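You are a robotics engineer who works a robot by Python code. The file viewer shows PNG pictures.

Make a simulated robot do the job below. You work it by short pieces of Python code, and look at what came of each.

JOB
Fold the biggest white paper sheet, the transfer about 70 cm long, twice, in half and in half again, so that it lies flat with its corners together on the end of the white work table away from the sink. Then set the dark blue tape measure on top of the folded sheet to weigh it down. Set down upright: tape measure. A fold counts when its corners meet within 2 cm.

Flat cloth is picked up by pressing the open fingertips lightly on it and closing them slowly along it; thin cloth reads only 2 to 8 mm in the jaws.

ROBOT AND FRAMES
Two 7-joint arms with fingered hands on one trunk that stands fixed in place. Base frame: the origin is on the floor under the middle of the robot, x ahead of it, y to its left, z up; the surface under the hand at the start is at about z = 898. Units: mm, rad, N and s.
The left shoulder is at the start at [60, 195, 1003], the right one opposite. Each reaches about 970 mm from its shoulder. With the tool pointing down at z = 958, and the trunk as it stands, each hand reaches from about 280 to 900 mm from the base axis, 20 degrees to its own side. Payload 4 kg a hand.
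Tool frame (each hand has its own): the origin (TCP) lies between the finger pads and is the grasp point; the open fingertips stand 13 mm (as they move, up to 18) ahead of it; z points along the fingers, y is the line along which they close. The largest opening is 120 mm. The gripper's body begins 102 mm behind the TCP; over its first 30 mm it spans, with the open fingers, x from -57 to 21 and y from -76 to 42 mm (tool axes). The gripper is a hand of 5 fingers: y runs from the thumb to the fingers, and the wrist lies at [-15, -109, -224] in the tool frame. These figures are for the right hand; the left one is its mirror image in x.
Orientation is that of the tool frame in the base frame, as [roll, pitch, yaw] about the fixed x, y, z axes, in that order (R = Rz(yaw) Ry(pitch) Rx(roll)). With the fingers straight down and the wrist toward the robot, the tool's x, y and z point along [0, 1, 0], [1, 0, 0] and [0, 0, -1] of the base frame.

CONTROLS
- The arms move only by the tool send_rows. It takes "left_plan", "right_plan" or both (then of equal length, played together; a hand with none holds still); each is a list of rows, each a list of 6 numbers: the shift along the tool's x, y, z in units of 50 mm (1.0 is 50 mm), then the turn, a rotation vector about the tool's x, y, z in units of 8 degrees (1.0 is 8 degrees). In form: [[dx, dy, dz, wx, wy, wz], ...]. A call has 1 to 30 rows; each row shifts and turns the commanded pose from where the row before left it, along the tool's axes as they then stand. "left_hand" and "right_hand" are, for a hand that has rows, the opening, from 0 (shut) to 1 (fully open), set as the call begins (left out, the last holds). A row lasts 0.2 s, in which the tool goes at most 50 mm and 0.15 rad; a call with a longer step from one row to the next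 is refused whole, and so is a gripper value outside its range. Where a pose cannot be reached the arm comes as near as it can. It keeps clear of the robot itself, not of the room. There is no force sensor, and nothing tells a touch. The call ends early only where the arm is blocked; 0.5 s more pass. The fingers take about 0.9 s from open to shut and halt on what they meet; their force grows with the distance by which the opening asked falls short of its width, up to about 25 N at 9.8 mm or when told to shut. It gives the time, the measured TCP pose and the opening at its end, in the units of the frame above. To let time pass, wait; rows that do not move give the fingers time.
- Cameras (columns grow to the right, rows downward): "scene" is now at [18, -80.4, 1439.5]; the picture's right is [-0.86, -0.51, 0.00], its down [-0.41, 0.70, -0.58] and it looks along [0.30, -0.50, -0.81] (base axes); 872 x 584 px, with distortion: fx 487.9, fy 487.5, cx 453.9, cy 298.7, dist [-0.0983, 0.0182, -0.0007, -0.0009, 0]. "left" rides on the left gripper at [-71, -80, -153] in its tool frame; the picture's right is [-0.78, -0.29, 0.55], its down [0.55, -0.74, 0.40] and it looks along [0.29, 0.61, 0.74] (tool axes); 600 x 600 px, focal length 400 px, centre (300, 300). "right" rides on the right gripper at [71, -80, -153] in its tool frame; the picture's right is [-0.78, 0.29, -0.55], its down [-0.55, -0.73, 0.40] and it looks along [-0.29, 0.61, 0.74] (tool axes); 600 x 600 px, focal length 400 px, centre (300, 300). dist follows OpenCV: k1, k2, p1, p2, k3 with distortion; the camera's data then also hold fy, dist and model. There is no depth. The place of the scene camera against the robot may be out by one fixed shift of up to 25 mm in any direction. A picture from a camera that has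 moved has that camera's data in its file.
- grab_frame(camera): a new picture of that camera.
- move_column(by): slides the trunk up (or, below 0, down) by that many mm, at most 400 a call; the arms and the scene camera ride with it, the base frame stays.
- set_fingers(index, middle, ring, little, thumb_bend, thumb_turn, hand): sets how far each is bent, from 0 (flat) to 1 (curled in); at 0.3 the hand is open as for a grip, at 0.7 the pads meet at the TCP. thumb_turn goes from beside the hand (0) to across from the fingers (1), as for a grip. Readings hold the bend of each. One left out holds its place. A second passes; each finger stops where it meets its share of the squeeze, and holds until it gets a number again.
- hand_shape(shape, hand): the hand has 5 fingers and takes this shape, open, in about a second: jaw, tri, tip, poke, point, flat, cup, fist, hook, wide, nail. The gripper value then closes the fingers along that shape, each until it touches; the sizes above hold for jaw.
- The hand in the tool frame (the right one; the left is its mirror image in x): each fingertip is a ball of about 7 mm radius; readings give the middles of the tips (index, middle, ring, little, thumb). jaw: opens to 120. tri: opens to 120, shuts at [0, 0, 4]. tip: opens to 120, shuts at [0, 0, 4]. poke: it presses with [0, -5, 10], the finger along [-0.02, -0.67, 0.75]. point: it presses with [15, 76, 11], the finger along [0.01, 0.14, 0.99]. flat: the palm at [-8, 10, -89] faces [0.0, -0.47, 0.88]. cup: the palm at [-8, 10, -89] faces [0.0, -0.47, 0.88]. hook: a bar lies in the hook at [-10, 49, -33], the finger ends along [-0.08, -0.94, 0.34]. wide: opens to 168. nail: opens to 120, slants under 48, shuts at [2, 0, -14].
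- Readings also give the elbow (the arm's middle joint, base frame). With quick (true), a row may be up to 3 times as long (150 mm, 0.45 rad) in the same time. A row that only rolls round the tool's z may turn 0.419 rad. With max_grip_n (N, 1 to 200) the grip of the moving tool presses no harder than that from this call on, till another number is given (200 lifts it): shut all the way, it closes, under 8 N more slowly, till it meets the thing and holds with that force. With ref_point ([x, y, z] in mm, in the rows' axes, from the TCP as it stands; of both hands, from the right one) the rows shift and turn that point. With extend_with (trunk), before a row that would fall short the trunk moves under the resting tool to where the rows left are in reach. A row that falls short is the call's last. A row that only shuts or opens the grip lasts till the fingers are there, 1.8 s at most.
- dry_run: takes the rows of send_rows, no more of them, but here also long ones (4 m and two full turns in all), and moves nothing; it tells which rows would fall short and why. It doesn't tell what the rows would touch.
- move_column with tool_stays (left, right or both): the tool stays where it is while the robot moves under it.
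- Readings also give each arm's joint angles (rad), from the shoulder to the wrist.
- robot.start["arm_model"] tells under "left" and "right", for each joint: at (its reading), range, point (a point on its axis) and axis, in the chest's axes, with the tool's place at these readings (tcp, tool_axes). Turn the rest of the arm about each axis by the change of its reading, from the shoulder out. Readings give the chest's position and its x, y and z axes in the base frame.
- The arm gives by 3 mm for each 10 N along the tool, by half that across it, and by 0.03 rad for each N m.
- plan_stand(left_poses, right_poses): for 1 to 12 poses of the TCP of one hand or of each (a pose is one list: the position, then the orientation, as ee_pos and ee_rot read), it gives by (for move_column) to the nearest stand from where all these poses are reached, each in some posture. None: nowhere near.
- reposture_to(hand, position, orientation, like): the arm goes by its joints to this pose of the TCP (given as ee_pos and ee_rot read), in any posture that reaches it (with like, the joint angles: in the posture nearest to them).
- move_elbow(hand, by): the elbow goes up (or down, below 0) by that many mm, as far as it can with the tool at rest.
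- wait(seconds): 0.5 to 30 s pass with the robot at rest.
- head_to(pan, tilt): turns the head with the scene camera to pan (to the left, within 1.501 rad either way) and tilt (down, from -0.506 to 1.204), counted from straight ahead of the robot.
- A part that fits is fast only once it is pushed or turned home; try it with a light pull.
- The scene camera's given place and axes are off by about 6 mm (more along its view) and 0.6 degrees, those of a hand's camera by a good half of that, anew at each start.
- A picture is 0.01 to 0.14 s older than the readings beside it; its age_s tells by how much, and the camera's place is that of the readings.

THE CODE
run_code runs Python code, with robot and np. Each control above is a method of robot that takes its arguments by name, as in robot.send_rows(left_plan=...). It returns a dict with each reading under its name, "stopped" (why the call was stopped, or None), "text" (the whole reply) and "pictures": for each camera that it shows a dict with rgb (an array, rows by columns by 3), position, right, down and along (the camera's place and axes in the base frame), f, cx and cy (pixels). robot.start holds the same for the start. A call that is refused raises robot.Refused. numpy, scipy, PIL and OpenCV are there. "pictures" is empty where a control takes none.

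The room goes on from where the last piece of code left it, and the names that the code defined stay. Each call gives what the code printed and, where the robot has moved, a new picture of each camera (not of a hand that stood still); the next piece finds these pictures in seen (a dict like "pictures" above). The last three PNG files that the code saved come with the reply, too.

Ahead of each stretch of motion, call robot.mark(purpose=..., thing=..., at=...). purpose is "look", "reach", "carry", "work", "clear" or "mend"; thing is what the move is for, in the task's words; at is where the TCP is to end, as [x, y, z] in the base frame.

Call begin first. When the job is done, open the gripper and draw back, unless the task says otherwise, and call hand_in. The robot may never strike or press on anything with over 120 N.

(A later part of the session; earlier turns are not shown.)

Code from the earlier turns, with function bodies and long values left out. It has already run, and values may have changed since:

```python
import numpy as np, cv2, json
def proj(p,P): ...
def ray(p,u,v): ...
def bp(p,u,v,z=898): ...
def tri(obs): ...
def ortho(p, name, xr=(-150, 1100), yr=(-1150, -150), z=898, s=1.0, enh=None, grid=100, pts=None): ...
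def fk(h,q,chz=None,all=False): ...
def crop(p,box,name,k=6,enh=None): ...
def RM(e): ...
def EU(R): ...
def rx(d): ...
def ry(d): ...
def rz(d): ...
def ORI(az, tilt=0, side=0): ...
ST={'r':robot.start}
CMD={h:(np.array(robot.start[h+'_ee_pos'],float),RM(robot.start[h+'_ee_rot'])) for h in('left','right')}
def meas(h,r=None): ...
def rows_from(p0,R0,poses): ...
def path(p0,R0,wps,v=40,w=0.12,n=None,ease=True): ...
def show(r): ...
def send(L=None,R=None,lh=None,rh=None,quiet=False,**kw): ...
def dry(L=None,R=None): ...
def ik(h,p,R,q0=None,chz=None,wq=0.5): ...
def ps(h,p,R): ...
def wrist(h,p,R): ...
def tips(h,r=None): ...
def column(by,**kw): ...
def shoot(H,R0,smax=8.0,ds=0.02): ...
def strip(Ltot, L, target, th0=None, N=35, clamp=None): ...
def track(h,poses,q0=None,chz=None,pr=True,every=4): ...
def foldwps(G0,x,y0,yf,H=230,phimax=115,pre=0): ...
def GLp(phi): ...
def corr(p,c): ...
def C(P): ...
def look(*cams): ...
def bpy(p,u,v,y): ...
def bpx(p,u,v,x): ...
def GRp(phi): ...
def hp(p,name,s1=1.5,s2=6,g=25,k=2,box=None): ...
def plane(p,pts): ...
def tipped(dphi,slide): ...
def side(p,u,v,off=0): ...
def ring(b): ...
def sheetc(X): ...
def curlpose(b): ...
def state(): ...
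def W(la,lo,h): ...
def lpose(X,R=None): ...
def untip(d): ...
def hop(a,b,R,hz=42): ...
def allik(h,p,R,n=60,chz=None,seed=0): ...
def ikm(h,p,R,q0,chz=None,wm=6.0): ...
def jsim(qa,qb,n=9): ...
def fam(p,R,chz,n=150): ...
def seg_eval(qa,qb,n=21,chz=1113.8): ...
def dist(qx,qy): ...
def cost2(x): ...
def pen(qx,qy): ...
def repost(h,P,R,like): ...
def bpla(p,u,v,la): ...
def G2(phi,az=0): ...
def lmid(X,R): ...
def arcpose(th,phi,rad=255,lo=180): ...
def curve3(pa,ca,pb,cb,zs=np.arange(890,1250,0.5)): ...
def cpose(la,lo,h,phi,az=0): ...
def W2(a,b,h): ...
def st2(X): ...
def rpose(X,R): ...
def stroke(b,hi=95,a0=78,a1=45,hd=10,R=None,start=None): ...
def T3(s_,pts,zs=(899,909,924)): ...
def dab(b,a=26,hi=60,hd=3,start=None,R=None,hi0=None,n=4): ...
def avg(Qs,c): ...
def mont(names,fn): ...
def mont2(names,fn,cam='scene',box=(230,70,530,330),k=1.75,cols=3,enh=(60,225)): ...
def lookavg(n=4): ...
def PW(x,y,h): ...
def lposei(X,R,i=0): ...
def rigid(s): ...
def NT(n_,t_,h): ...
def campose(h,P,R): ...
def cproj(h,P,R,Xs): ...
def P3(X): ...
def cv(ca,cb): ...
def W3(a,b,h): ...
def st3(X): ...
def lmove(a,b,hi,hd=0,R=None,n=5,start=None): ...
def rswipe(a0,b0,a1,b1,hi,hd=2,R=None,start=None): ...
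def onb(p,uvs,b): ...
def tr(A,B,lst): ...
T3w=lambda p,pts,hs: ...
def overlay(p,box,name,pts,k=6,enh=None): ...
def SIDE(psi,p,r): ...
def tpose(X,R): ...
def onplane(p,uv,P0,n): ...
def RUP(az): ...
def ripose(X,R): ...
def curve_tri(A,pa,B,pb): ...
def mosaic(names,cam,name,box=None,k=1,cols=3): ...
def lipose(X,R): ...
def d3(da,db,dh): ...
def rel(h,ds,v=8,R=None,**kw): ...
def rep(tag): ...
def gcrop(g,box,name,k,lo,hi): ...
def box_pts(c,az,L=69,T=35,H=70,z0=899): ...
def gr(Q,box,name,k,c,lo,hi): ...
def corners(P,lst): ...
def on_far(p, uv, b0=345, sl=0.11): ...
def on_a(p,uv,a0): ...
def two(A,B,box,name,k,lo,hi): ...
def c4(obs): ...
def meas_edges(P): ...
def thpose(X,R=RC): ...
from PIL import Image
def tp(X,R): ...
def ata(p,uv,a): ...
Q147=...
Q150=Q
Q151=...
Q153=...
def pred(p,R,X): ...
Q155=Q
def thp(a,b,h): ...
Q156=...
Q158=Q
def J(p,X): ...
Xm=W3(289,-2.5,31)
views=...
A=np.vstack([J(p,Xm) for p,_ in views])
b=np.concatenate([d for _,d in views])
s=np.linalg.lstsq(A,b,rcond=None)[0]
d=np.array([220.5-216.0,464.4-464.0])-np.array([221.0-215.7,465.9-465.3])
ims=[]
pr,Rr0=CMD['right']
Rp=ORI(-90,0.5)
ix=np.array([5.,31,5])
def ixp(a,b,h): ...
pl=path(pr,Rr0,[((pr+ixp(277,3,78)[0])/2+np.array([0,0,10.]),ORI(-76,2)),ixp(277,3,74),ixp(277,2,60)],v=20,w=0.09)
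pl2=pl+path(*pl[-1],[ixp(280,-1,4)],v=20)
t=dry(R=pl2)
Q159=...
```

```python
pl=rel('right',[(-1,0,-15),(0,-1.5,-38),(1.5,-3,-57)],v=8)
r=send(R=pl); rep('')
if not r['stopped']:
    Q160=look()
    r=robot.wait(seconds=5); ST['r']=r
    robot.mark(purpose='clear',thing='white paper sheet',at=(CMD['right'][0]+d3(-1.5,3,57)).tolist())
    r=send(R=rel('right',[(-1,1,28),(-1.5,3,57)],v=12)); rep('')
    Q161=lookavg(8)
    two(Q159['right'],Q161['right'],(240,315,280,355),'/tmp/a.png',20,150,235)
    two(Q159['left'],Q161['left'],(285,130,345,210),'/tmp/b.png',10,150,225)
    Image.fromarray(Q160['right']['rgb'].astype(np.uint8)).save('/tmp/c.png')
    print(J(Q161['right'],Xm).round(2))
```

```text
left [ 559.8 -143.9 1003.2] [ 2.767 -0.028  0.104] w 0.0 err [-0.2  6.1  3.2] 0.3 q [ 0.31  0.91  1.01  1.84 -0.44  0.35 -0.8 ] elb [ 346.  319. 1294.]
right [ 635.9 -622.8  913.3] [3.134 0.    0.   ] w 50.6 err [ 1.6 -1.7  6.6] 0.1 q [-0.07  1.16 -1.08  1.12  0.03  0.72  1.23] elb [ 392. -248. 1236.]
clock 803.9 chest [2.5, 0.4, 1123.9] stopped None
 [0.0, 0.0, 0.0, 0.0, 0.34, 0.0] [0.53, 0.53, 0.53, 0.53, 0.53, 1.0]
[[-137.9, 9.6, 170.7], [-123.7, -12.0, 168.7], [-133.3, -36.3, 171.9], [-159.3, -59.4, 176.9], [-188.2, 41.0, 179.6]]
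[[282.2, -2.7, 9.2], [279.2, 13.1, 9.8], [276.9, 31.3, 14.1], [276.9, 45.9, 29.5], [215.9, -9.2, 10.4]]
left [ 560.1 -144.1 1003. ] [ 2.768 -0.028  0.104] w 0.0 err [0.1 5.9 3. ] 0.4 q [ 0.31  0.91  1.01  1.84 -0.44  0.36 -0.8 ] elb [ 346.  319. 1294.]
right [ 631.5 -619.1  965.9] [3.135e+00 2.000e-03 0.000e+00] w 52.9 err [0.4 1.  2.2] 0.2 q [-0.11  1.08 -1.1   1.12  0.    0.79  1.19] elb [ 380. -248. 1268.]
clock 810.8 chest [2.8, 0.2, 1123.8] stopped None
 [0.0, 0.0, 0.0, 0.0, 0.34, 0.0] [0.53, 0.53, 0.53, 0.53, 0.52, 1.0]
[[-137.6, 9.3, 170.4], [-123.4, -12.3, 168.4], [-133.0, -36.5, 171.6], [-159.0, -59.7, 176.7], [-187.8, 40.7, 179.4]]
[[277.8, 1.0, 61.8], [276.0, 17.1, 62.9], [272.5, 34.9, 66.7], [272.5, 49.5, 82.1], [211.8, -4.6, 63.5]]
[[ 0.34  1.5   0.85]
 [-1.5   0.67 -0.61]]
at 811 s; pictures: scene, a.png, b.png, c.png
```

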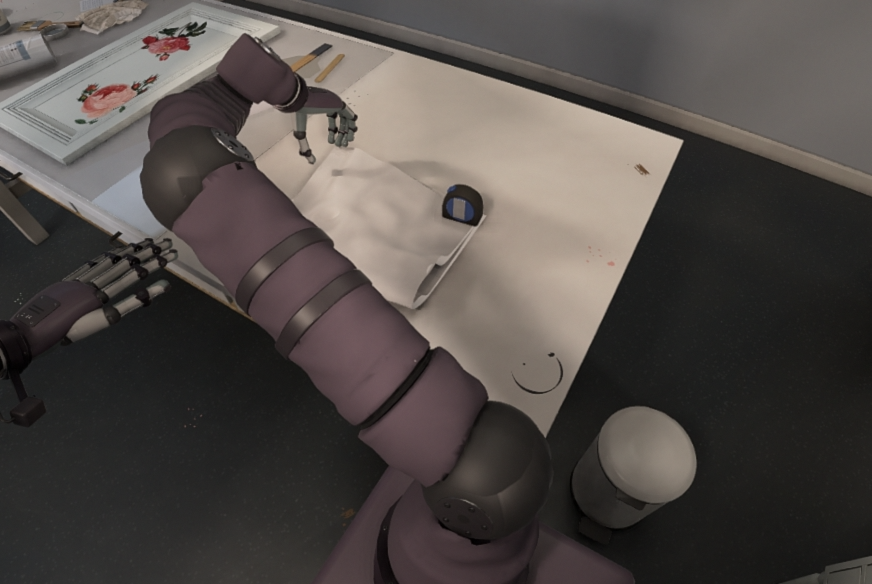

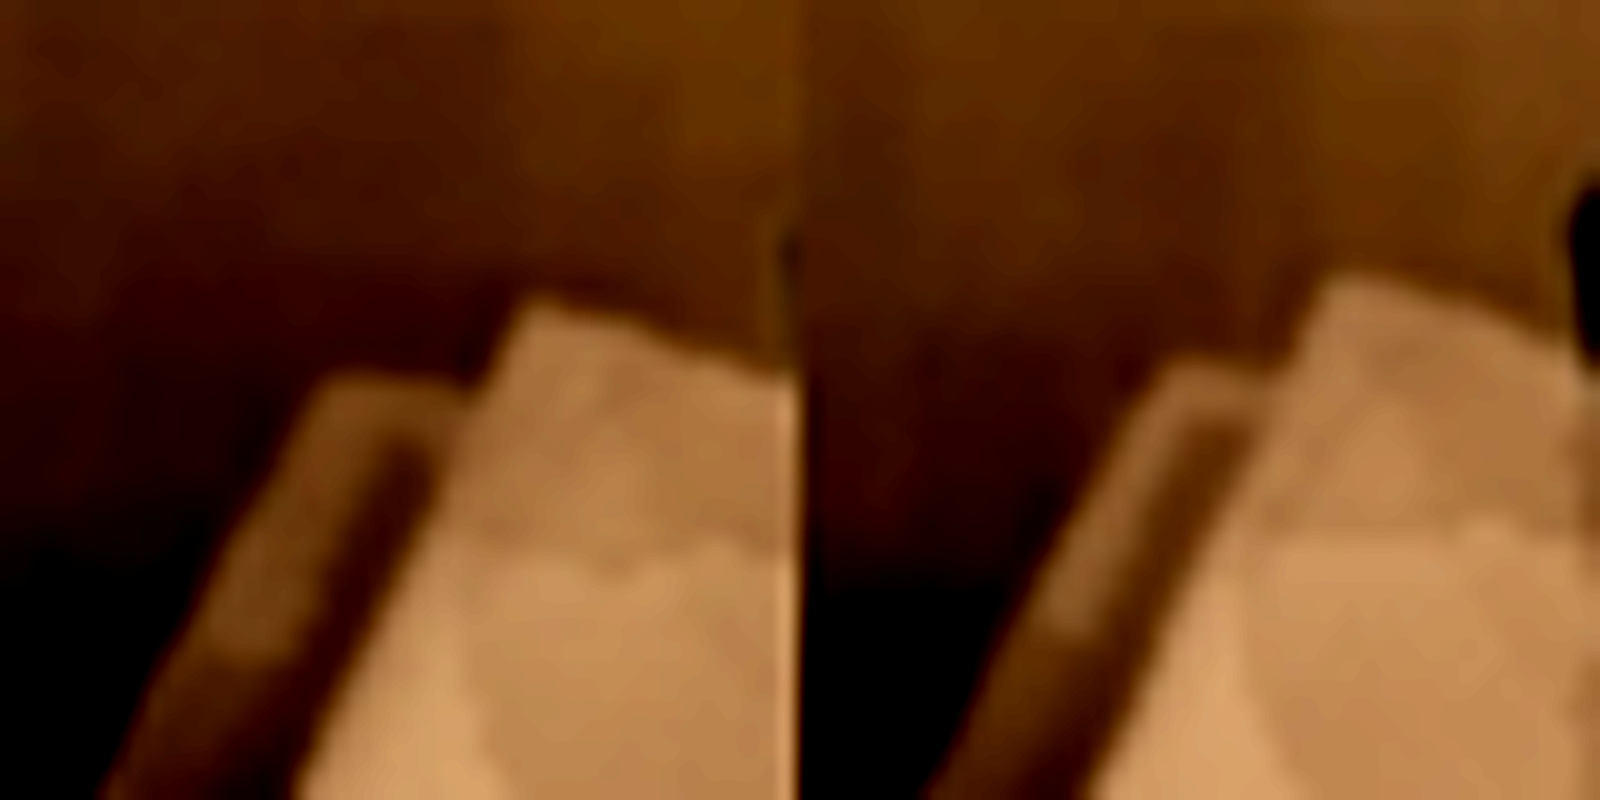

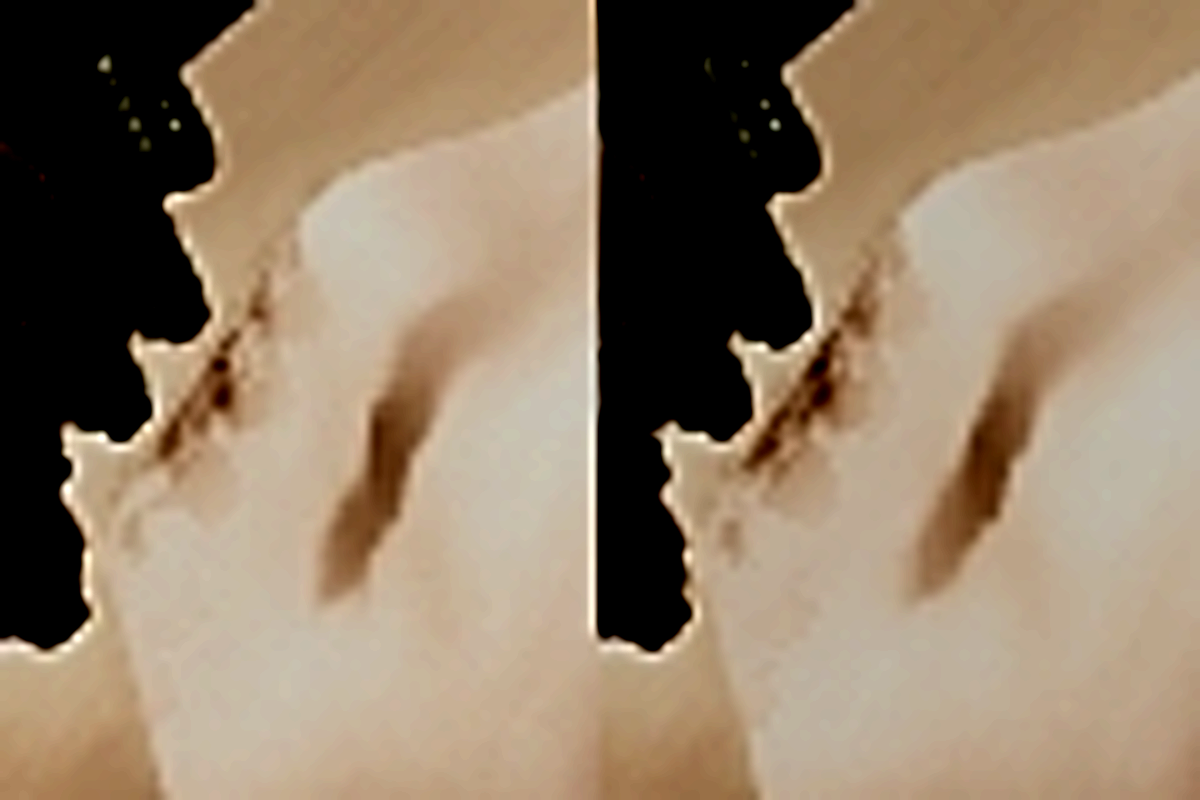

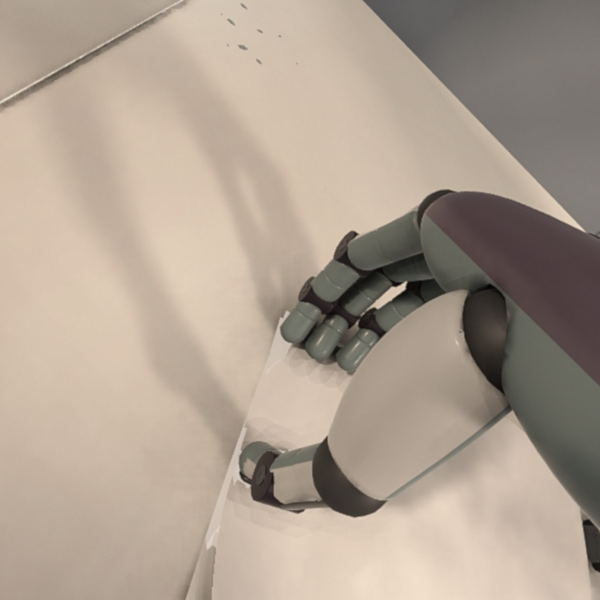

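```python
pr,Rr0=CMD['right']
endR=(W3(365,440,135),ORI(0))
plR=path(pr,Rr0,[(W3(255,10,110),ORI(-86)),(W3(275,110,150),ORI(-68)),(W3(315,300,160),ORI(-32)),endR],v=42,w=0.11)
t=dry(R=plR); print(len(plR),t)
if 'every row' in t:
    robot.mark(purpose='clear',thing='white paper sheet',at=endR[0].tolist())
    r=send(R=plR,rh=1.0); rep('')
    Q162=lookavg(10)
    two(Q155['right'],Q162['right'],(225,12,260,56),'/tmp/a.png',20,60,225)
    two(Q155['right'],Q162['right'],(50,205,115,260),'/tmp/b.png',12,110,215)
    print(J(Q162['right'],Xm).round(2))
```

```text
16 every row is in reach
right fingertips at the last pose, as now bent (base frame): [[253.0, -809.0, 1030.0], [254.0, -826.0, 1031.0], [254.0, -843.0, 1035.0], [257.0, -858.0, 1050.0], [188.0, -815.0, 1032.0]]
left [ 560.1 -144.1 1002.8] [ 2.768 -0.028  0.104] w 0.0 err [0.1 5.9 2.8] 0.4 q [ 0.31  0.91  1.01  1.83 -0.44  0.36 -0.8 ] elb [ 344.  319. 1292.]
right [ 220.5 -814.6 1034.6] [3.139e+00 1.000e-03 1.571e+00] w 120.1 err [ 0.4 -0.7  0.6] 0.2 q [ 1.25  0.51 -0.25  0.92  0.74  1.34 -1.59] elb [ 115. -477. 1329.]
clock 814.6 chest [2.6, -2.2, 1124.6] stopped None
 [0.0, 0.0, 0.0, 0.0, 0.34, 0.0] [0.3, 0.3, 0.3, 0.33, 0.29, 0.97]
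[[-137.6, 9.3, 170.2], [-123.4, -12.3, 168.2], [-133.0, -36.5, 171.4], [-159.0, -59.7, 176.5], [-187.8, 40.7, 179.2]]
[[371.4, 372.4, 129.8], [388.1, 375.3, 130.6], [404.8, 379.5, 136.1], [419.6, 383.8, 150.5], [354.0, 505.2, 134.4]]
[[ 0.74 -0.18  0.38]
 [ 0.56  0.38 -0.74]]
at 815 s; pictures: scene, right, a.png, b.png
```

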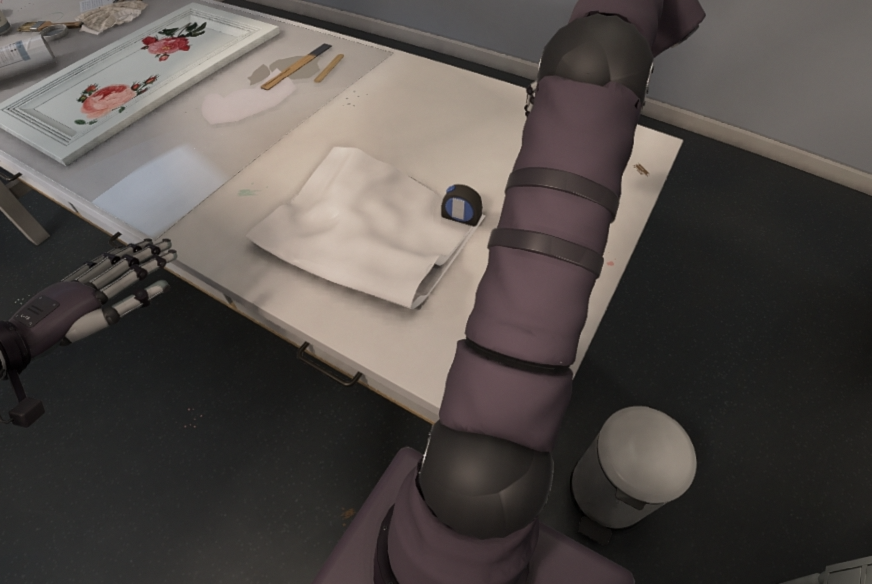

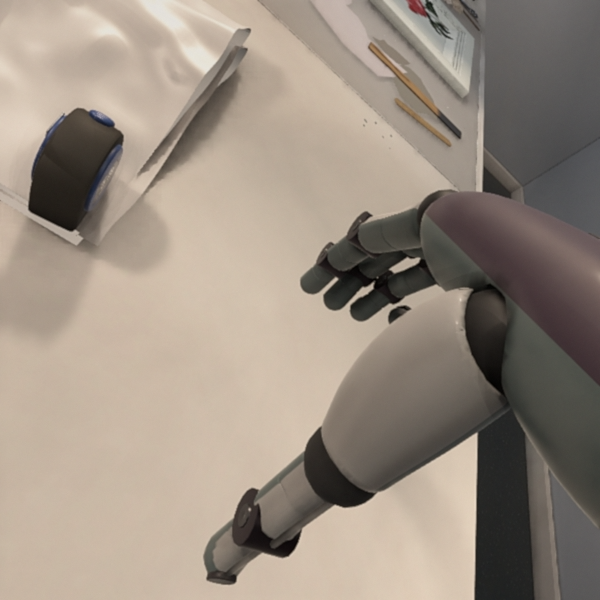

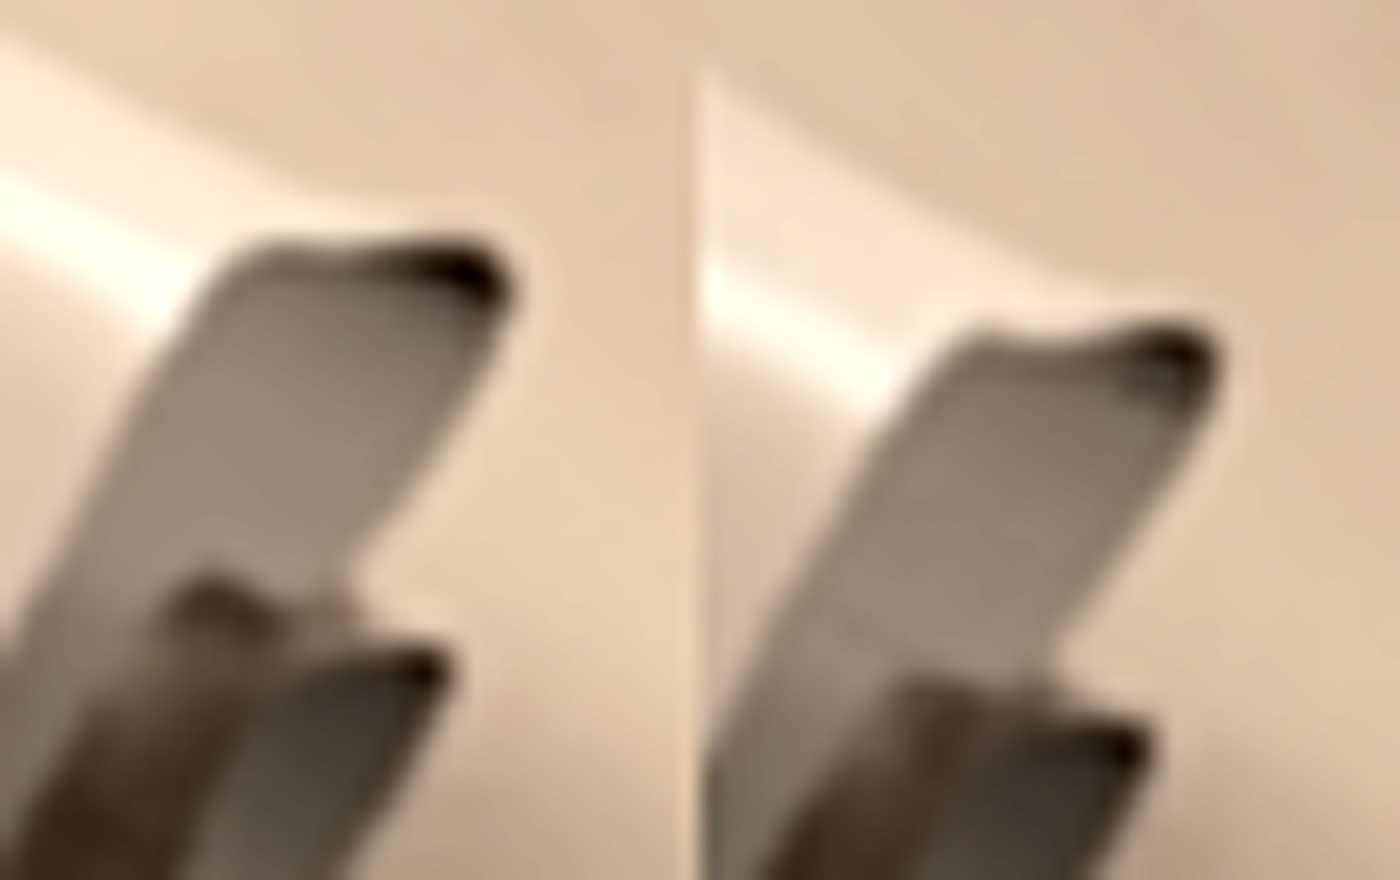

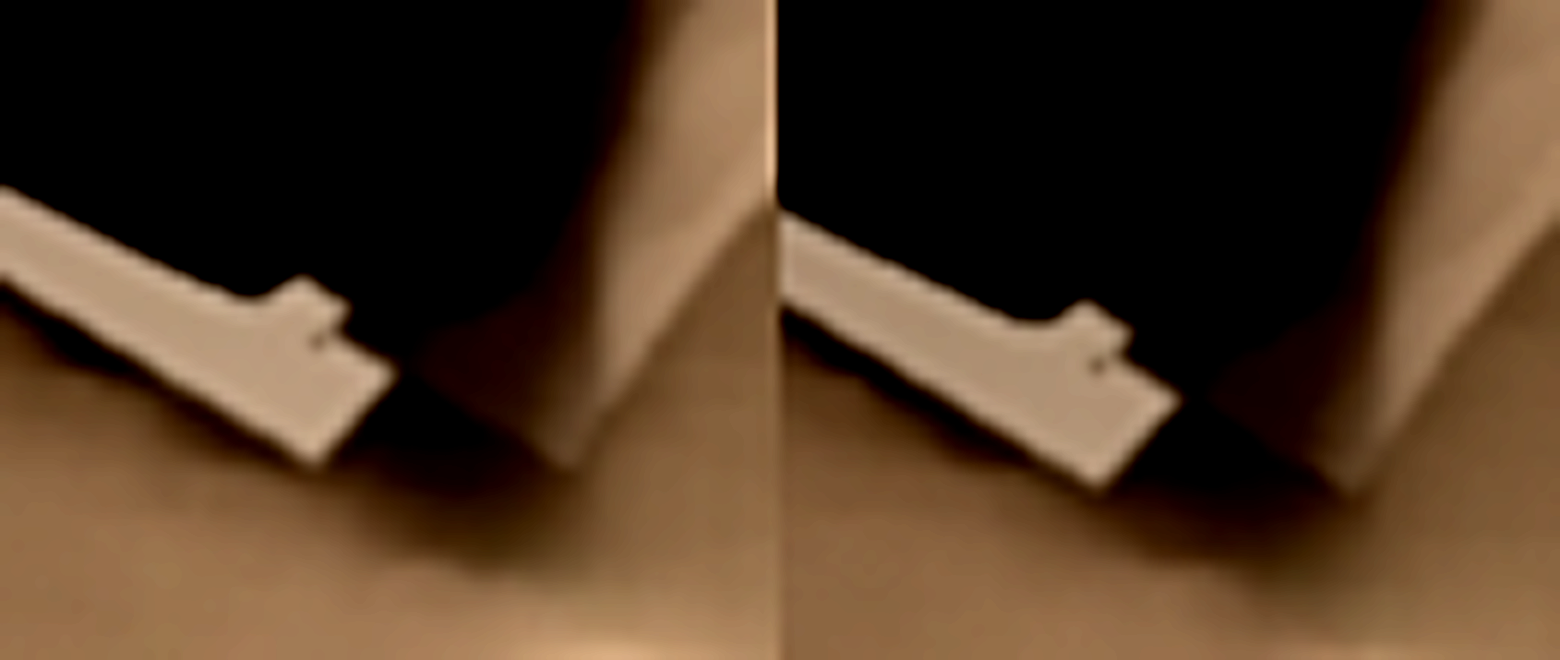

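```python
Rr=Q162['right']
crop(Rr,(60,130,190,260),'/tmp/a.png',k=8,enh=(120,225))
T3w(Rr,[('T1 e1',(110,226)),('T1 e2',(126,209)),('T1 e3',(141,193)),('T1 e4',(153,177))],[2,6])
T3w(Rr,[('B2 e1',(120,197)),('B2 e2',(129,181)),('B2 e3',(138,171))],[4,8])
Rp=ORI(0); ix=np.array([6.,67,5])
def ixp(a,b,h): return (W3(a,b,h)-Rp@ix,Rp)
p=ixp(262,264,7)[0]
print(np.round(st3(p)),np.round(st3(p+Rp@np.array([71,-80,-153.]))),pred(p,Rp,W3(258,329,3)),pred(p,Rp,W3(290,-3,35)),pred(p,Rp,W3(262,264,7)))
# far end of the second crease, for the record
crop(Q162['scene'],(395,250,460,320),'/tmp/b.png',k=12,enh=(70,215))
```

```text
T1 e1 [[259.0, 309.0, 2.0], [259.0, 312.0, 6.0]]
T1 e2 [[263.0, 287.0, 2.0], [263.0, 290.0, 6.0]]
T1 e3 [[267.0, 264.0, 2.0], [267.0, 268.0, 6.0]]
T1 e4 [[269.0, 242.0, 2.0], [269.0, 245.0, 6.0]]
B2 e1 [[255.0, 280.0, 4.0], [255.0, 283.0, 8.0]]
B2 e2 [[254.0, 261.0, 4.0], [255.0, 264.0, 8.0]]
B2 e3 [[256.0, 246.0, 4.0], [257.0, 249.0, 8.0]]
[256. 331.  12.] [172. 398. 165.] (np.float64(282.0), np.float64(393.0)) (np.float64(394.0), np.float64(51.0)) (np.float64(311.0), np.float64(285.0))
at 815 s; pictures: a.png, b.png
```

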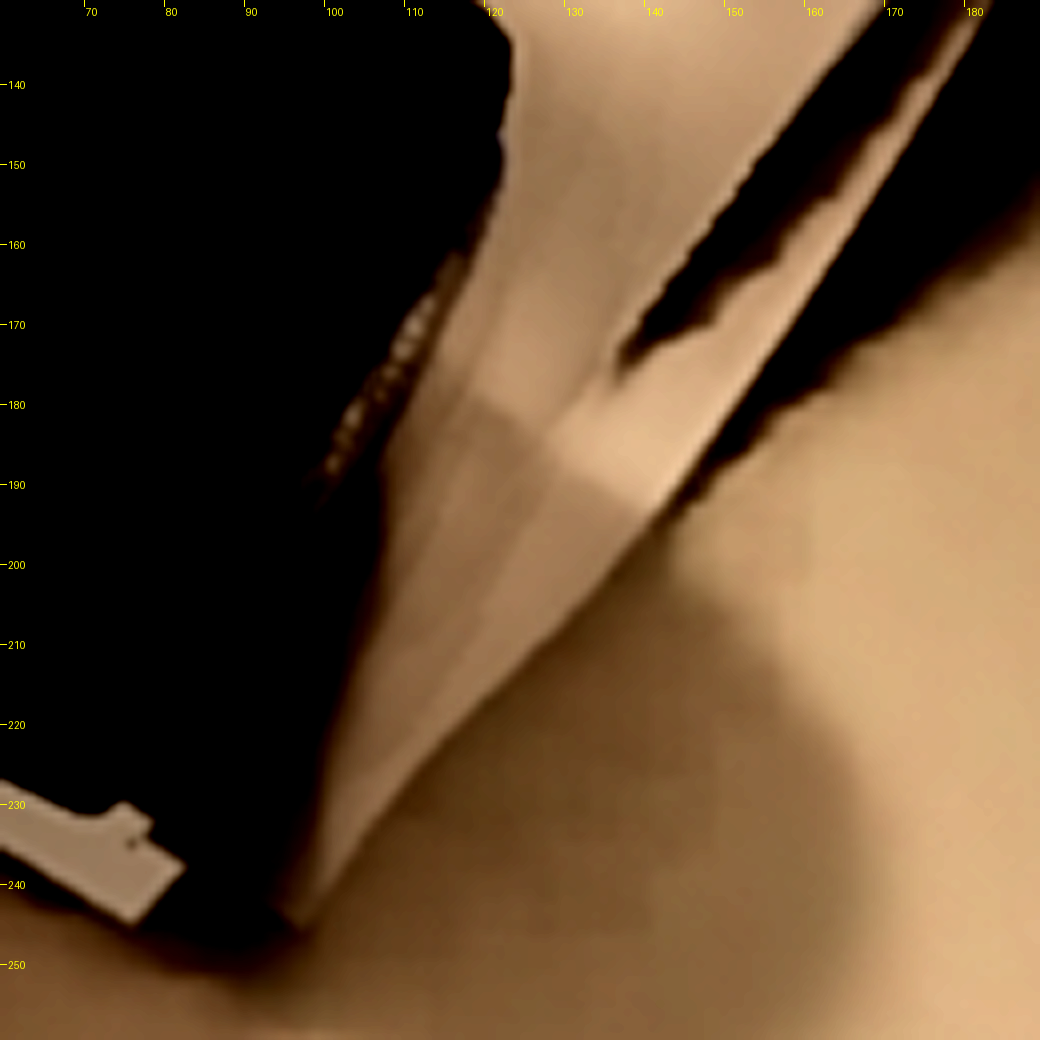

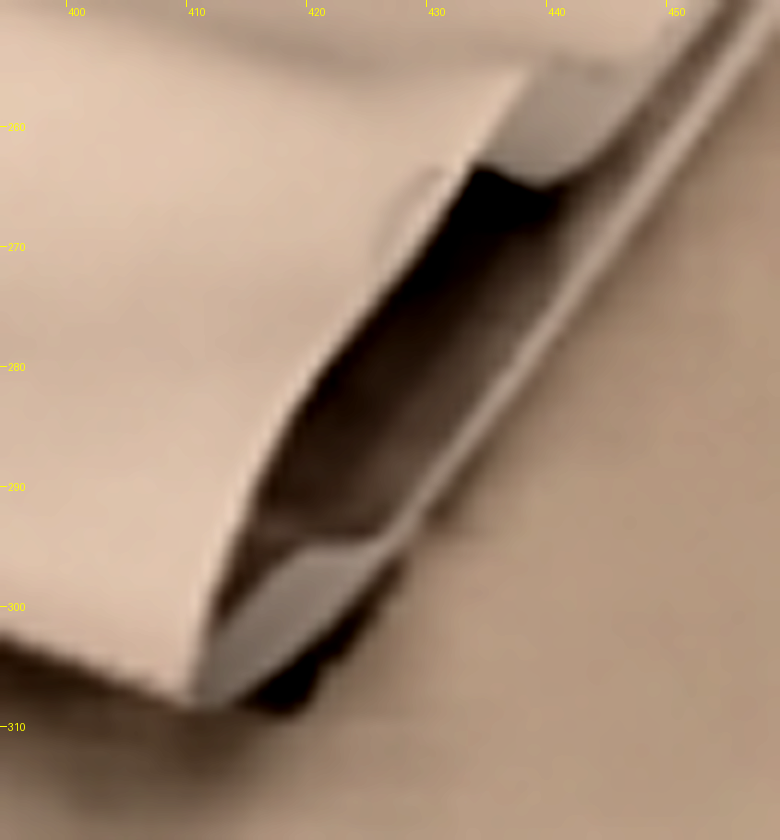

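```python
sd=4 if (ORI(0,0,4)@np.array([6,67,5.]))[2]<(ORI(0,0,4)@np.array([-11,67,5.]))[2] else -4
Rp=ORI(0,0,sd); print(sd,[(Rp@np.array(v,float))[2].round(1) for v in ([6,67,5],[-11,67,5],[-27,68,0],[0,-67,1])], np.round(st3(W3(0,0,0)+Rp@np.array([0,0,-100.]))))
pr,Rr0=CMD['right']
pl=path(pr,Rr0,[ixp(295,275,90),ixp(272,260,50),ixp(266,259,26)],v=30)
pl2=pl+path(*pl[-1],[ixp(261,261,6),ixp(259,268,6)],v=20)
t=dry(R=pl2); print(len(pl),t)
if 'every row' in t:
    robot.mark(purpose='reach',thing='white paper sheet',at=ixp(261.5,261,7)[0].tolist())
    r=send(R=pl); rep('')
    Q163=lookavg(6)
```

```text
-4 [np.float64(-5.4), np.float64(-4.2), np.float64(1.9), np.float64(-1.0)] [ -7.  -1. 100.]
8 every row is in reach
right fingertips at the last pose, as now bent (base frame): [[372.0, -681.0, 906.0], [372.0, -698.0, 907.0], [372.0, -714.0, 913.0], [369.0, -729.0, 929.0], [238.0, -687.0, 910.0]]
left [ 560.1 -144.4 1002.9] [ 2.768 -0.028  0.104] w 0.0 err [0.1 5.6 2.9] 0.4 q [ 0.31  0.91  1.01  1.83 -0.44  0.36 -0.8 ] elb [ 347.  316. 1291.]
right [ 314.4 -691.7  932. ] [-3.135  0.071  1.57 ] w 120.1 err [ 0.3 -1.1  1.6] 0.4 q [ 0.99  0.32 -0.21  1.6   0.78  0.75 -1.77] elb [ 132. -425. 1385.]
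clock 816.7 chest [2.9, -2.0, 1124.6] stopped None
 [0.0, 0.0, 0.0, 0.0, 0.34, 0.0] [0.3, 0.3, 0.3, 0.33, 0.29, 0.97]
[[-137.3, 9.4, 170.3], [-123.1, -12.2, 168.3], [-132.7, -36.5, 171.5], [-158.7, -59.6, 176.6], [-187.5, 40.8, 179.3]]
[[267.2, 258.8, 26.1], [283.8, 261.6, 28.1], [300.1, 265.7, 34.9], [313.9, 269.7, 50.3], [249.2, 391.4, 32.4]]
at 817 s; pictures: scene, right
```

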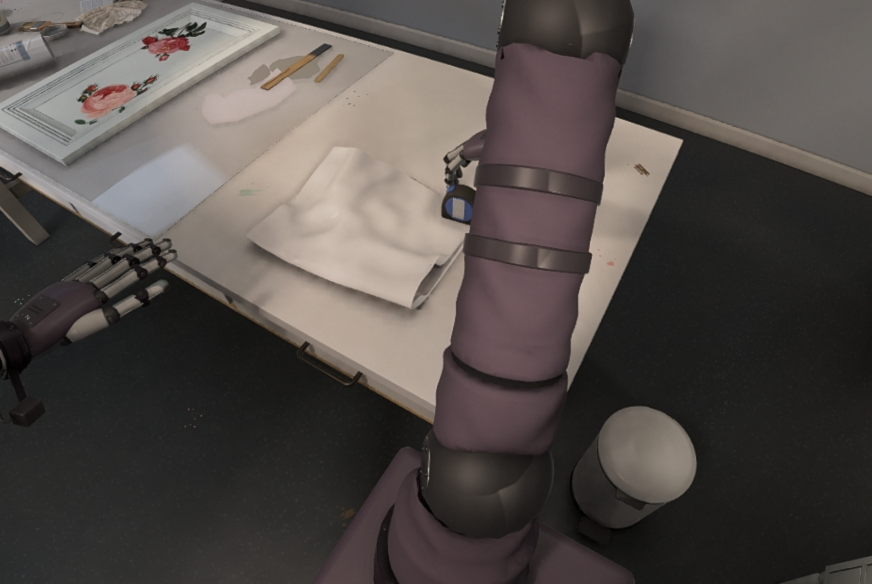

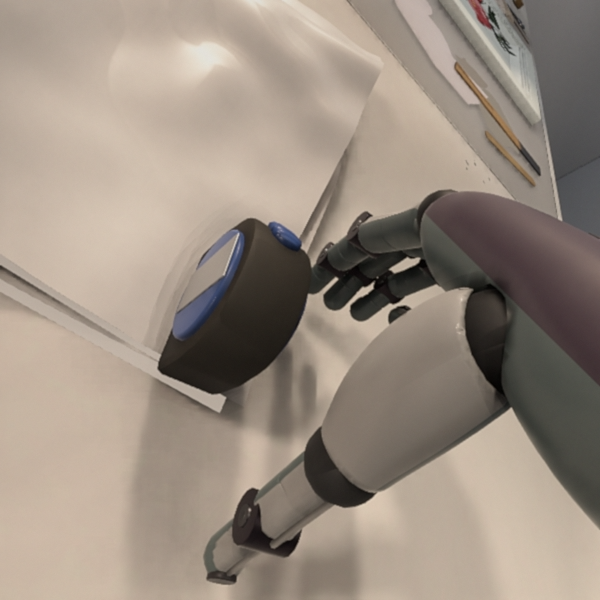

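```python
robot.mark(purpose='work',thing='white paper sheet',at=(CMD['right'][0]+d3(-7,8,-20)).tolist())
r=send(R=rel('right',[(-4,1,-10),(-5,1,-20.5)],v=6)); rep('')
Q164=lookavg(6)
def cview(A,B,name):
    ims=[]
    for q in (A,B):
        u,v=np.array(proj(q['right'],W3(246,330,1))).ravel()[:2]; u=int(round(u)); v=int(round(v))
        im=q['right']['rgb'][v-45:v+30,u-70:u+45].astype(np.float32)
        ims.append(np.clip((cv2.resize(im,None,fx=8,fy=8,interpolation=cv2.INTER_CUBIC)-60)*255/150,0,255).astype(np.uint8)); print('origin',u-70,v-45)
    Image.fromarray(np.hstack(ims)).save(name)
cview(Q163,Q164,'/tmp/a.png')
```

```text
left [ 560.1 -144.4 1002.9] [ 2.768 -0.028  0.104] w 0.0 err [0.1 5.6 2.9] 0.4 q [ 0.31  0.91  1.01  1.83 -0.44  0.36 -0.8 ] elb [ 347.  316. 1291.]
right [ 312.2 -687.4  911.3] [-3.137  0.069  1.57 ] w 120.1 err [-0.1 -1.6  1.4] 0.3 q [ 1.02  0.35 -0.2   1.61  0.82  0.73 -1.83] elb [ 134. -433. 1379.]
clock 818.0 chest [2.8, -1.9, 1124.6] stopped None
 [0.0, 0.0, 0.0, 0.0, 0.34, 0.0] [0.3, 0.3, 0.3, 0.33, 0.29, 0.97]
[[-137.3, 9.4, 170.3], [-123.1, -12.2, 168.3], [-132.7, -36.5, 171.5], [-158.7, -59.6, 176.6], [-187.5, 40.8, 179.3]]
[[262.0, 261.4, 6.3], [279.2, 263.0, 7.5], [295.5, 267.1, 14.2], [309.3, 271.2, 29.7], [244.6, 392.8, 11.6]]
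origin 154 356
origin 186 344
at 818 s; pictures: scene, right, a.png
```

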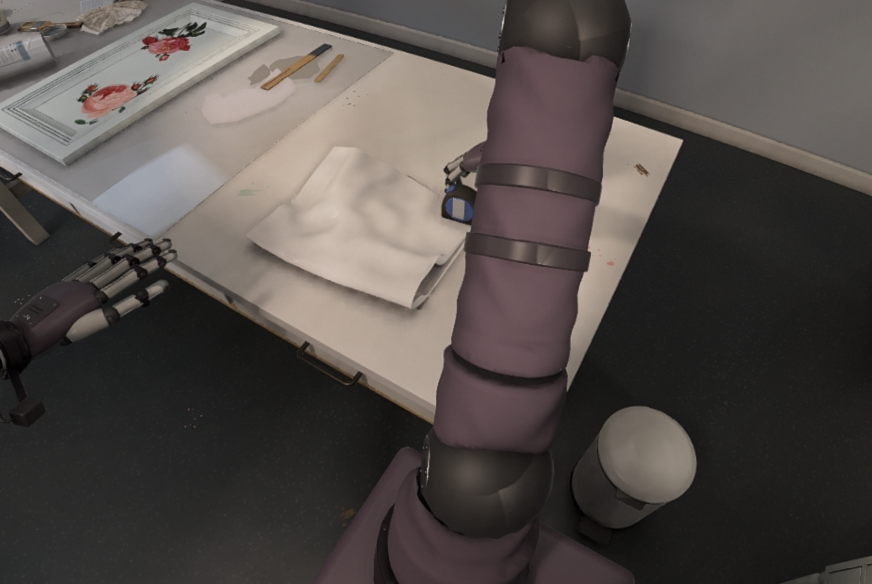

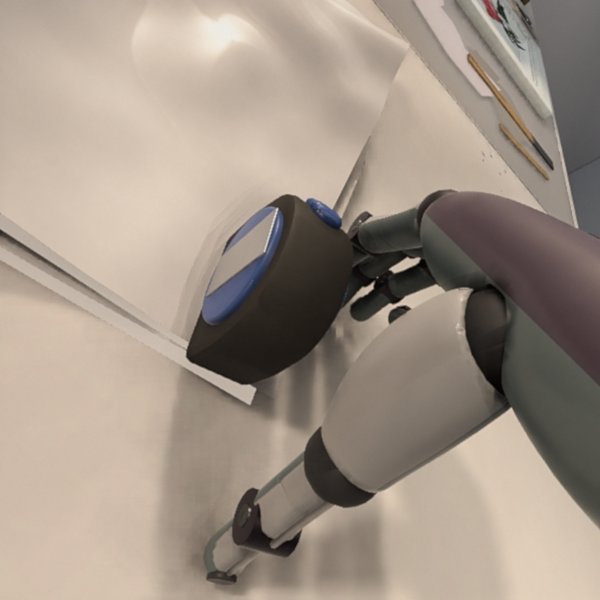

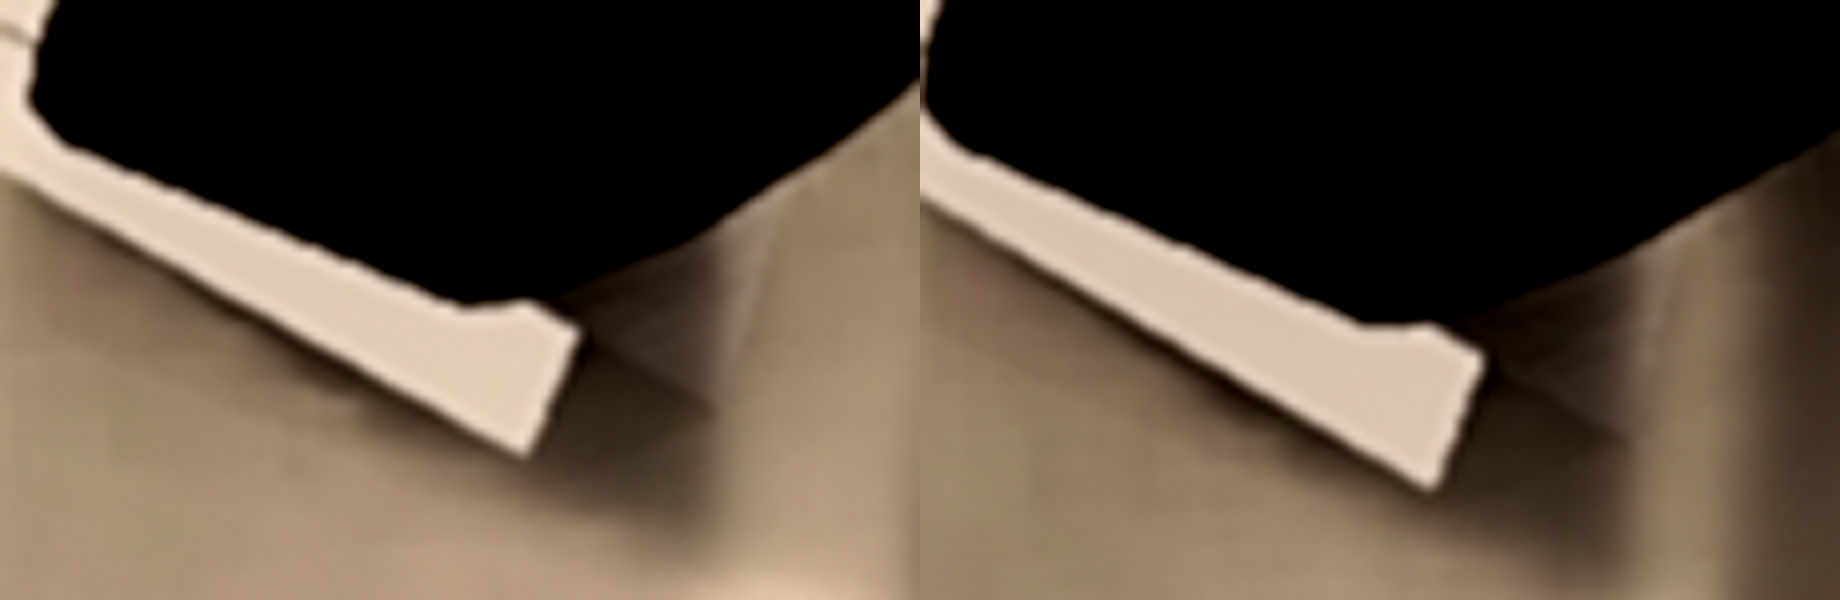

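```python
r=send(R=rel('right',[(0,0,-1.3)],v=2)+rel('right',[(-0.7,1.5,-1.3)],v=5)+rel('right',[(-1.4,3,-1.3)],v=5)+rel('right',[(-2,4.5,-1.3)],v=6)); rep('')
Q165=lookavg(6)
cview(Q164,Q165,'/tmp/a.png')
two(Q164['scene'],Q165['scene'],(280,130,480,270),'/tmp/b.png',4,60,215)
```

```text
left [ 560.  -144.3 1002.9] [ 2.768 -0.028  0.104] w 0.0 err [0.  5.7 2.9] 0.4 q [ 0.31  0.91  1.01  1.83 -0.44  0.36 -0.8 ] elb [ 347.  316. 1291.]
right [ 307.6 -686.5  910.6] [-3.138  0.07   1.567] w 119.4 err [ 0.1 -1.9  2. ] 0.3 q [ 1.03  0.34 -0.19  1.62  0.83  0.73 -1.84] elb [ 131. -431. 1381.]
clock 820.0 chest [2.8, -1.8, 1124.6] stopped None
 [0.0, 0.0, 0.0, 0.0, 0.34, 0.0] [0.3, 0.3, 0.3, 0.33, 0.29, 0.97]
[[-137.4, 9.5, 170.3], [-123.2, -12.1, 168.3], [-132.8, -36.4, 171.5], [-158.8, -59.5, 176.6], [-187.7, 40.9, 179.3]]
[[260.7, 264.4, 6.9], [277.7, 267.4, 6.9], [294.0, 271.6, 13.6], [307.7, 275.7, 29.1], [242.7, 397.2, 10.8]]
origin 186 344
origin 194 337
at 820 s; pictures: scene, right, a.png, b.png
```

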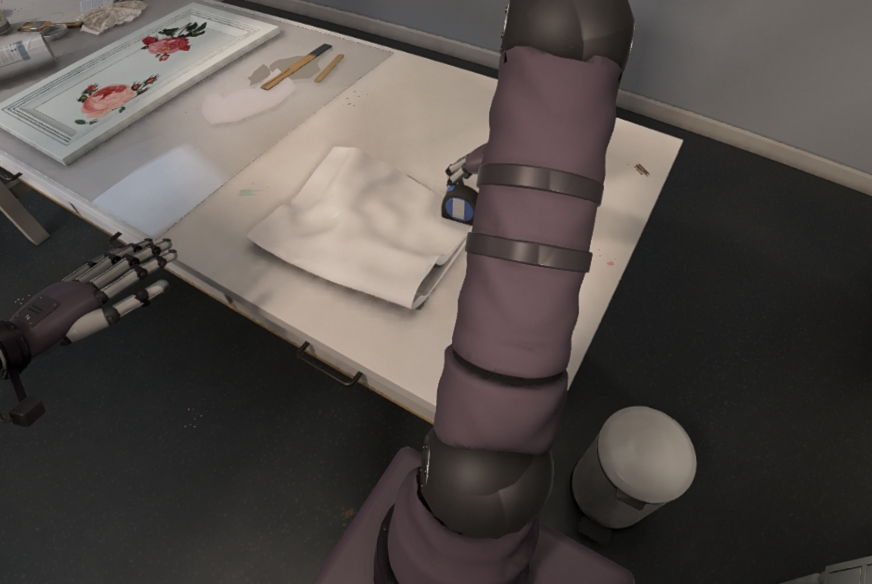

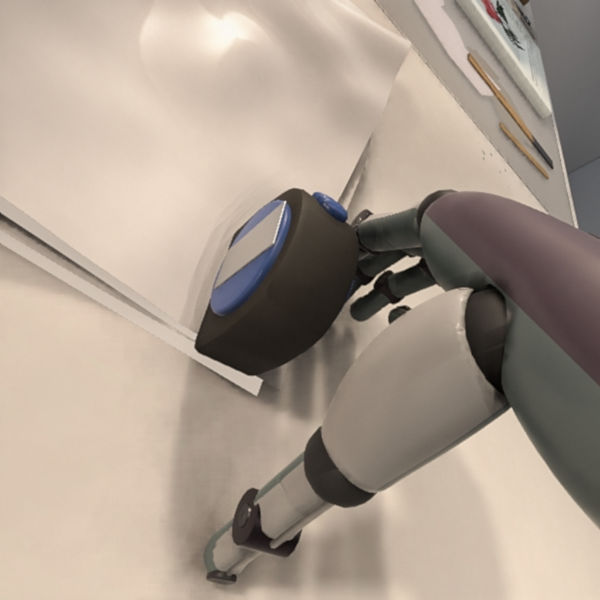

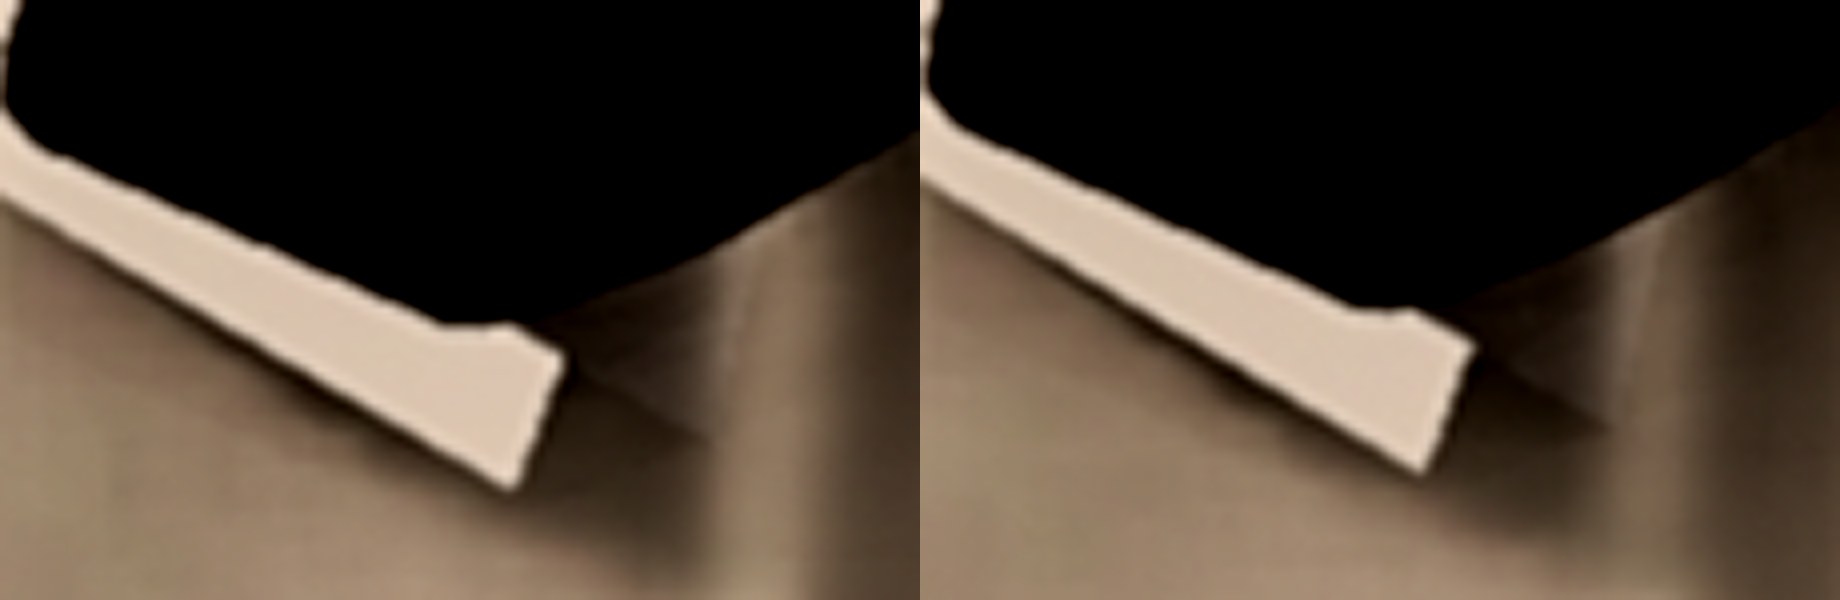

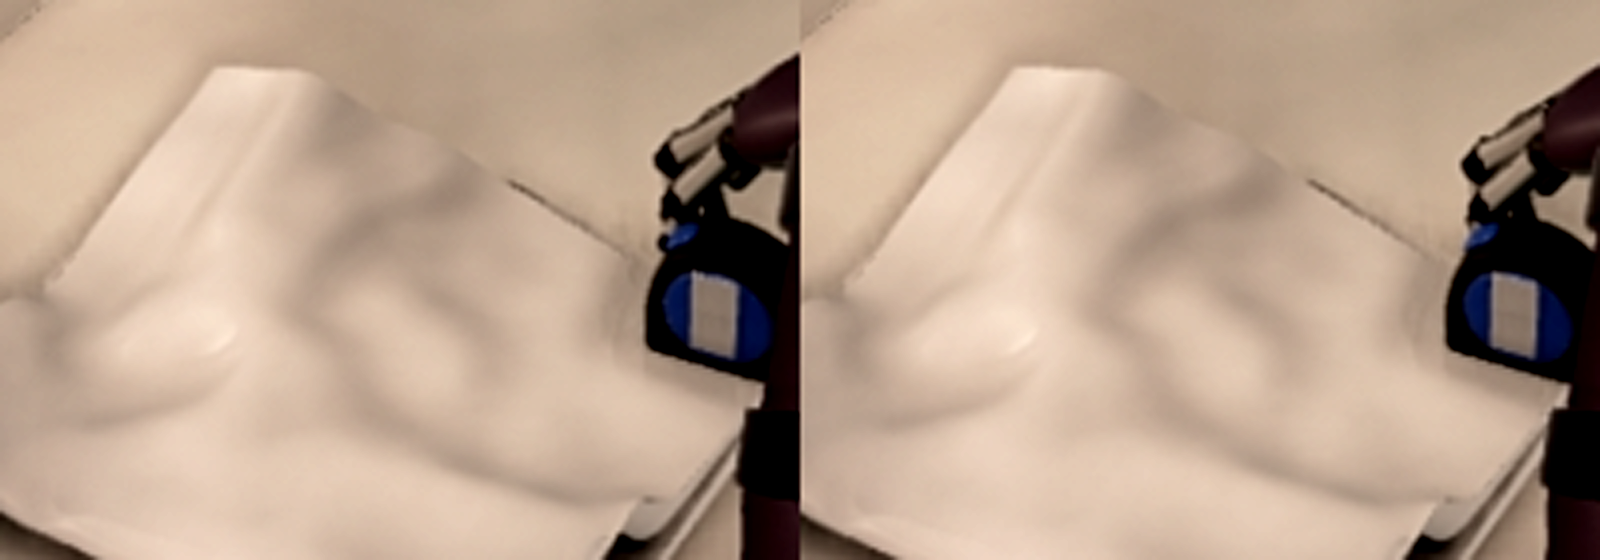

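```python
r=send(R=rel('right',[(0,0,-3)],v=3)+[(CMD['right'][0]+d3(*d),CMD['right'][1]) for d in [(-0.5,1.5,-3),(-1,3,-3),(-1.5,4.5,-3)]]); rep('')
Q166=lookavg(6)
cview(Q164,Q166,'/tmp/a.png')
two(Q164['scene'],Q166['scene'],(280,130,480,270),'/tmp/b.png',4,60,215)
```

```text
left [ 560.  -144.3 1002.8] [ 2.768 -0.028  0.104] w 0.0 err [0.  5.7 2.8] 0.4 q [ 0.31  0.91  1.01  1.83 -0.44  0.36 -0.8 ] elb [ 347.  316. 1291.]
right [ 304.7 -686.6  910.1] [3.13  0.068 1.567] w 120.1 err [ 1.9 -2.7  4.5] 0.7 q [ 1.05  0.34 -0.19  1.63  0.86  0.74 -1.88] elb [ 131. -432. 1378.]
clock 821.4 chest [3.8, -2.0, 1123.3] stopped None
 [0.0, 0.0, 0.0, 0.0, 0.34, 0.0] [0.29, 0.3, 0.3, 0.33, 0.29, 0.97]
[[-137.4, 9.5, 170.2], [-123.2, -12.1, 168.2], [-132.8, -36.4, 171.4], [-158.8, -59.5, 176.5], [-187.7, 40.9, 179.2]]
[[261.0, 266.8, 7.3], [279.2, 269.5, 8.1], [293.5, 274.5, 14.1], [307.2, 278.8, 29.5], [242.4, 400.0, 9.3]]
origin 186 344
origin 199 332
at 821 s; pictures: scene, right, a.png, b.png
```

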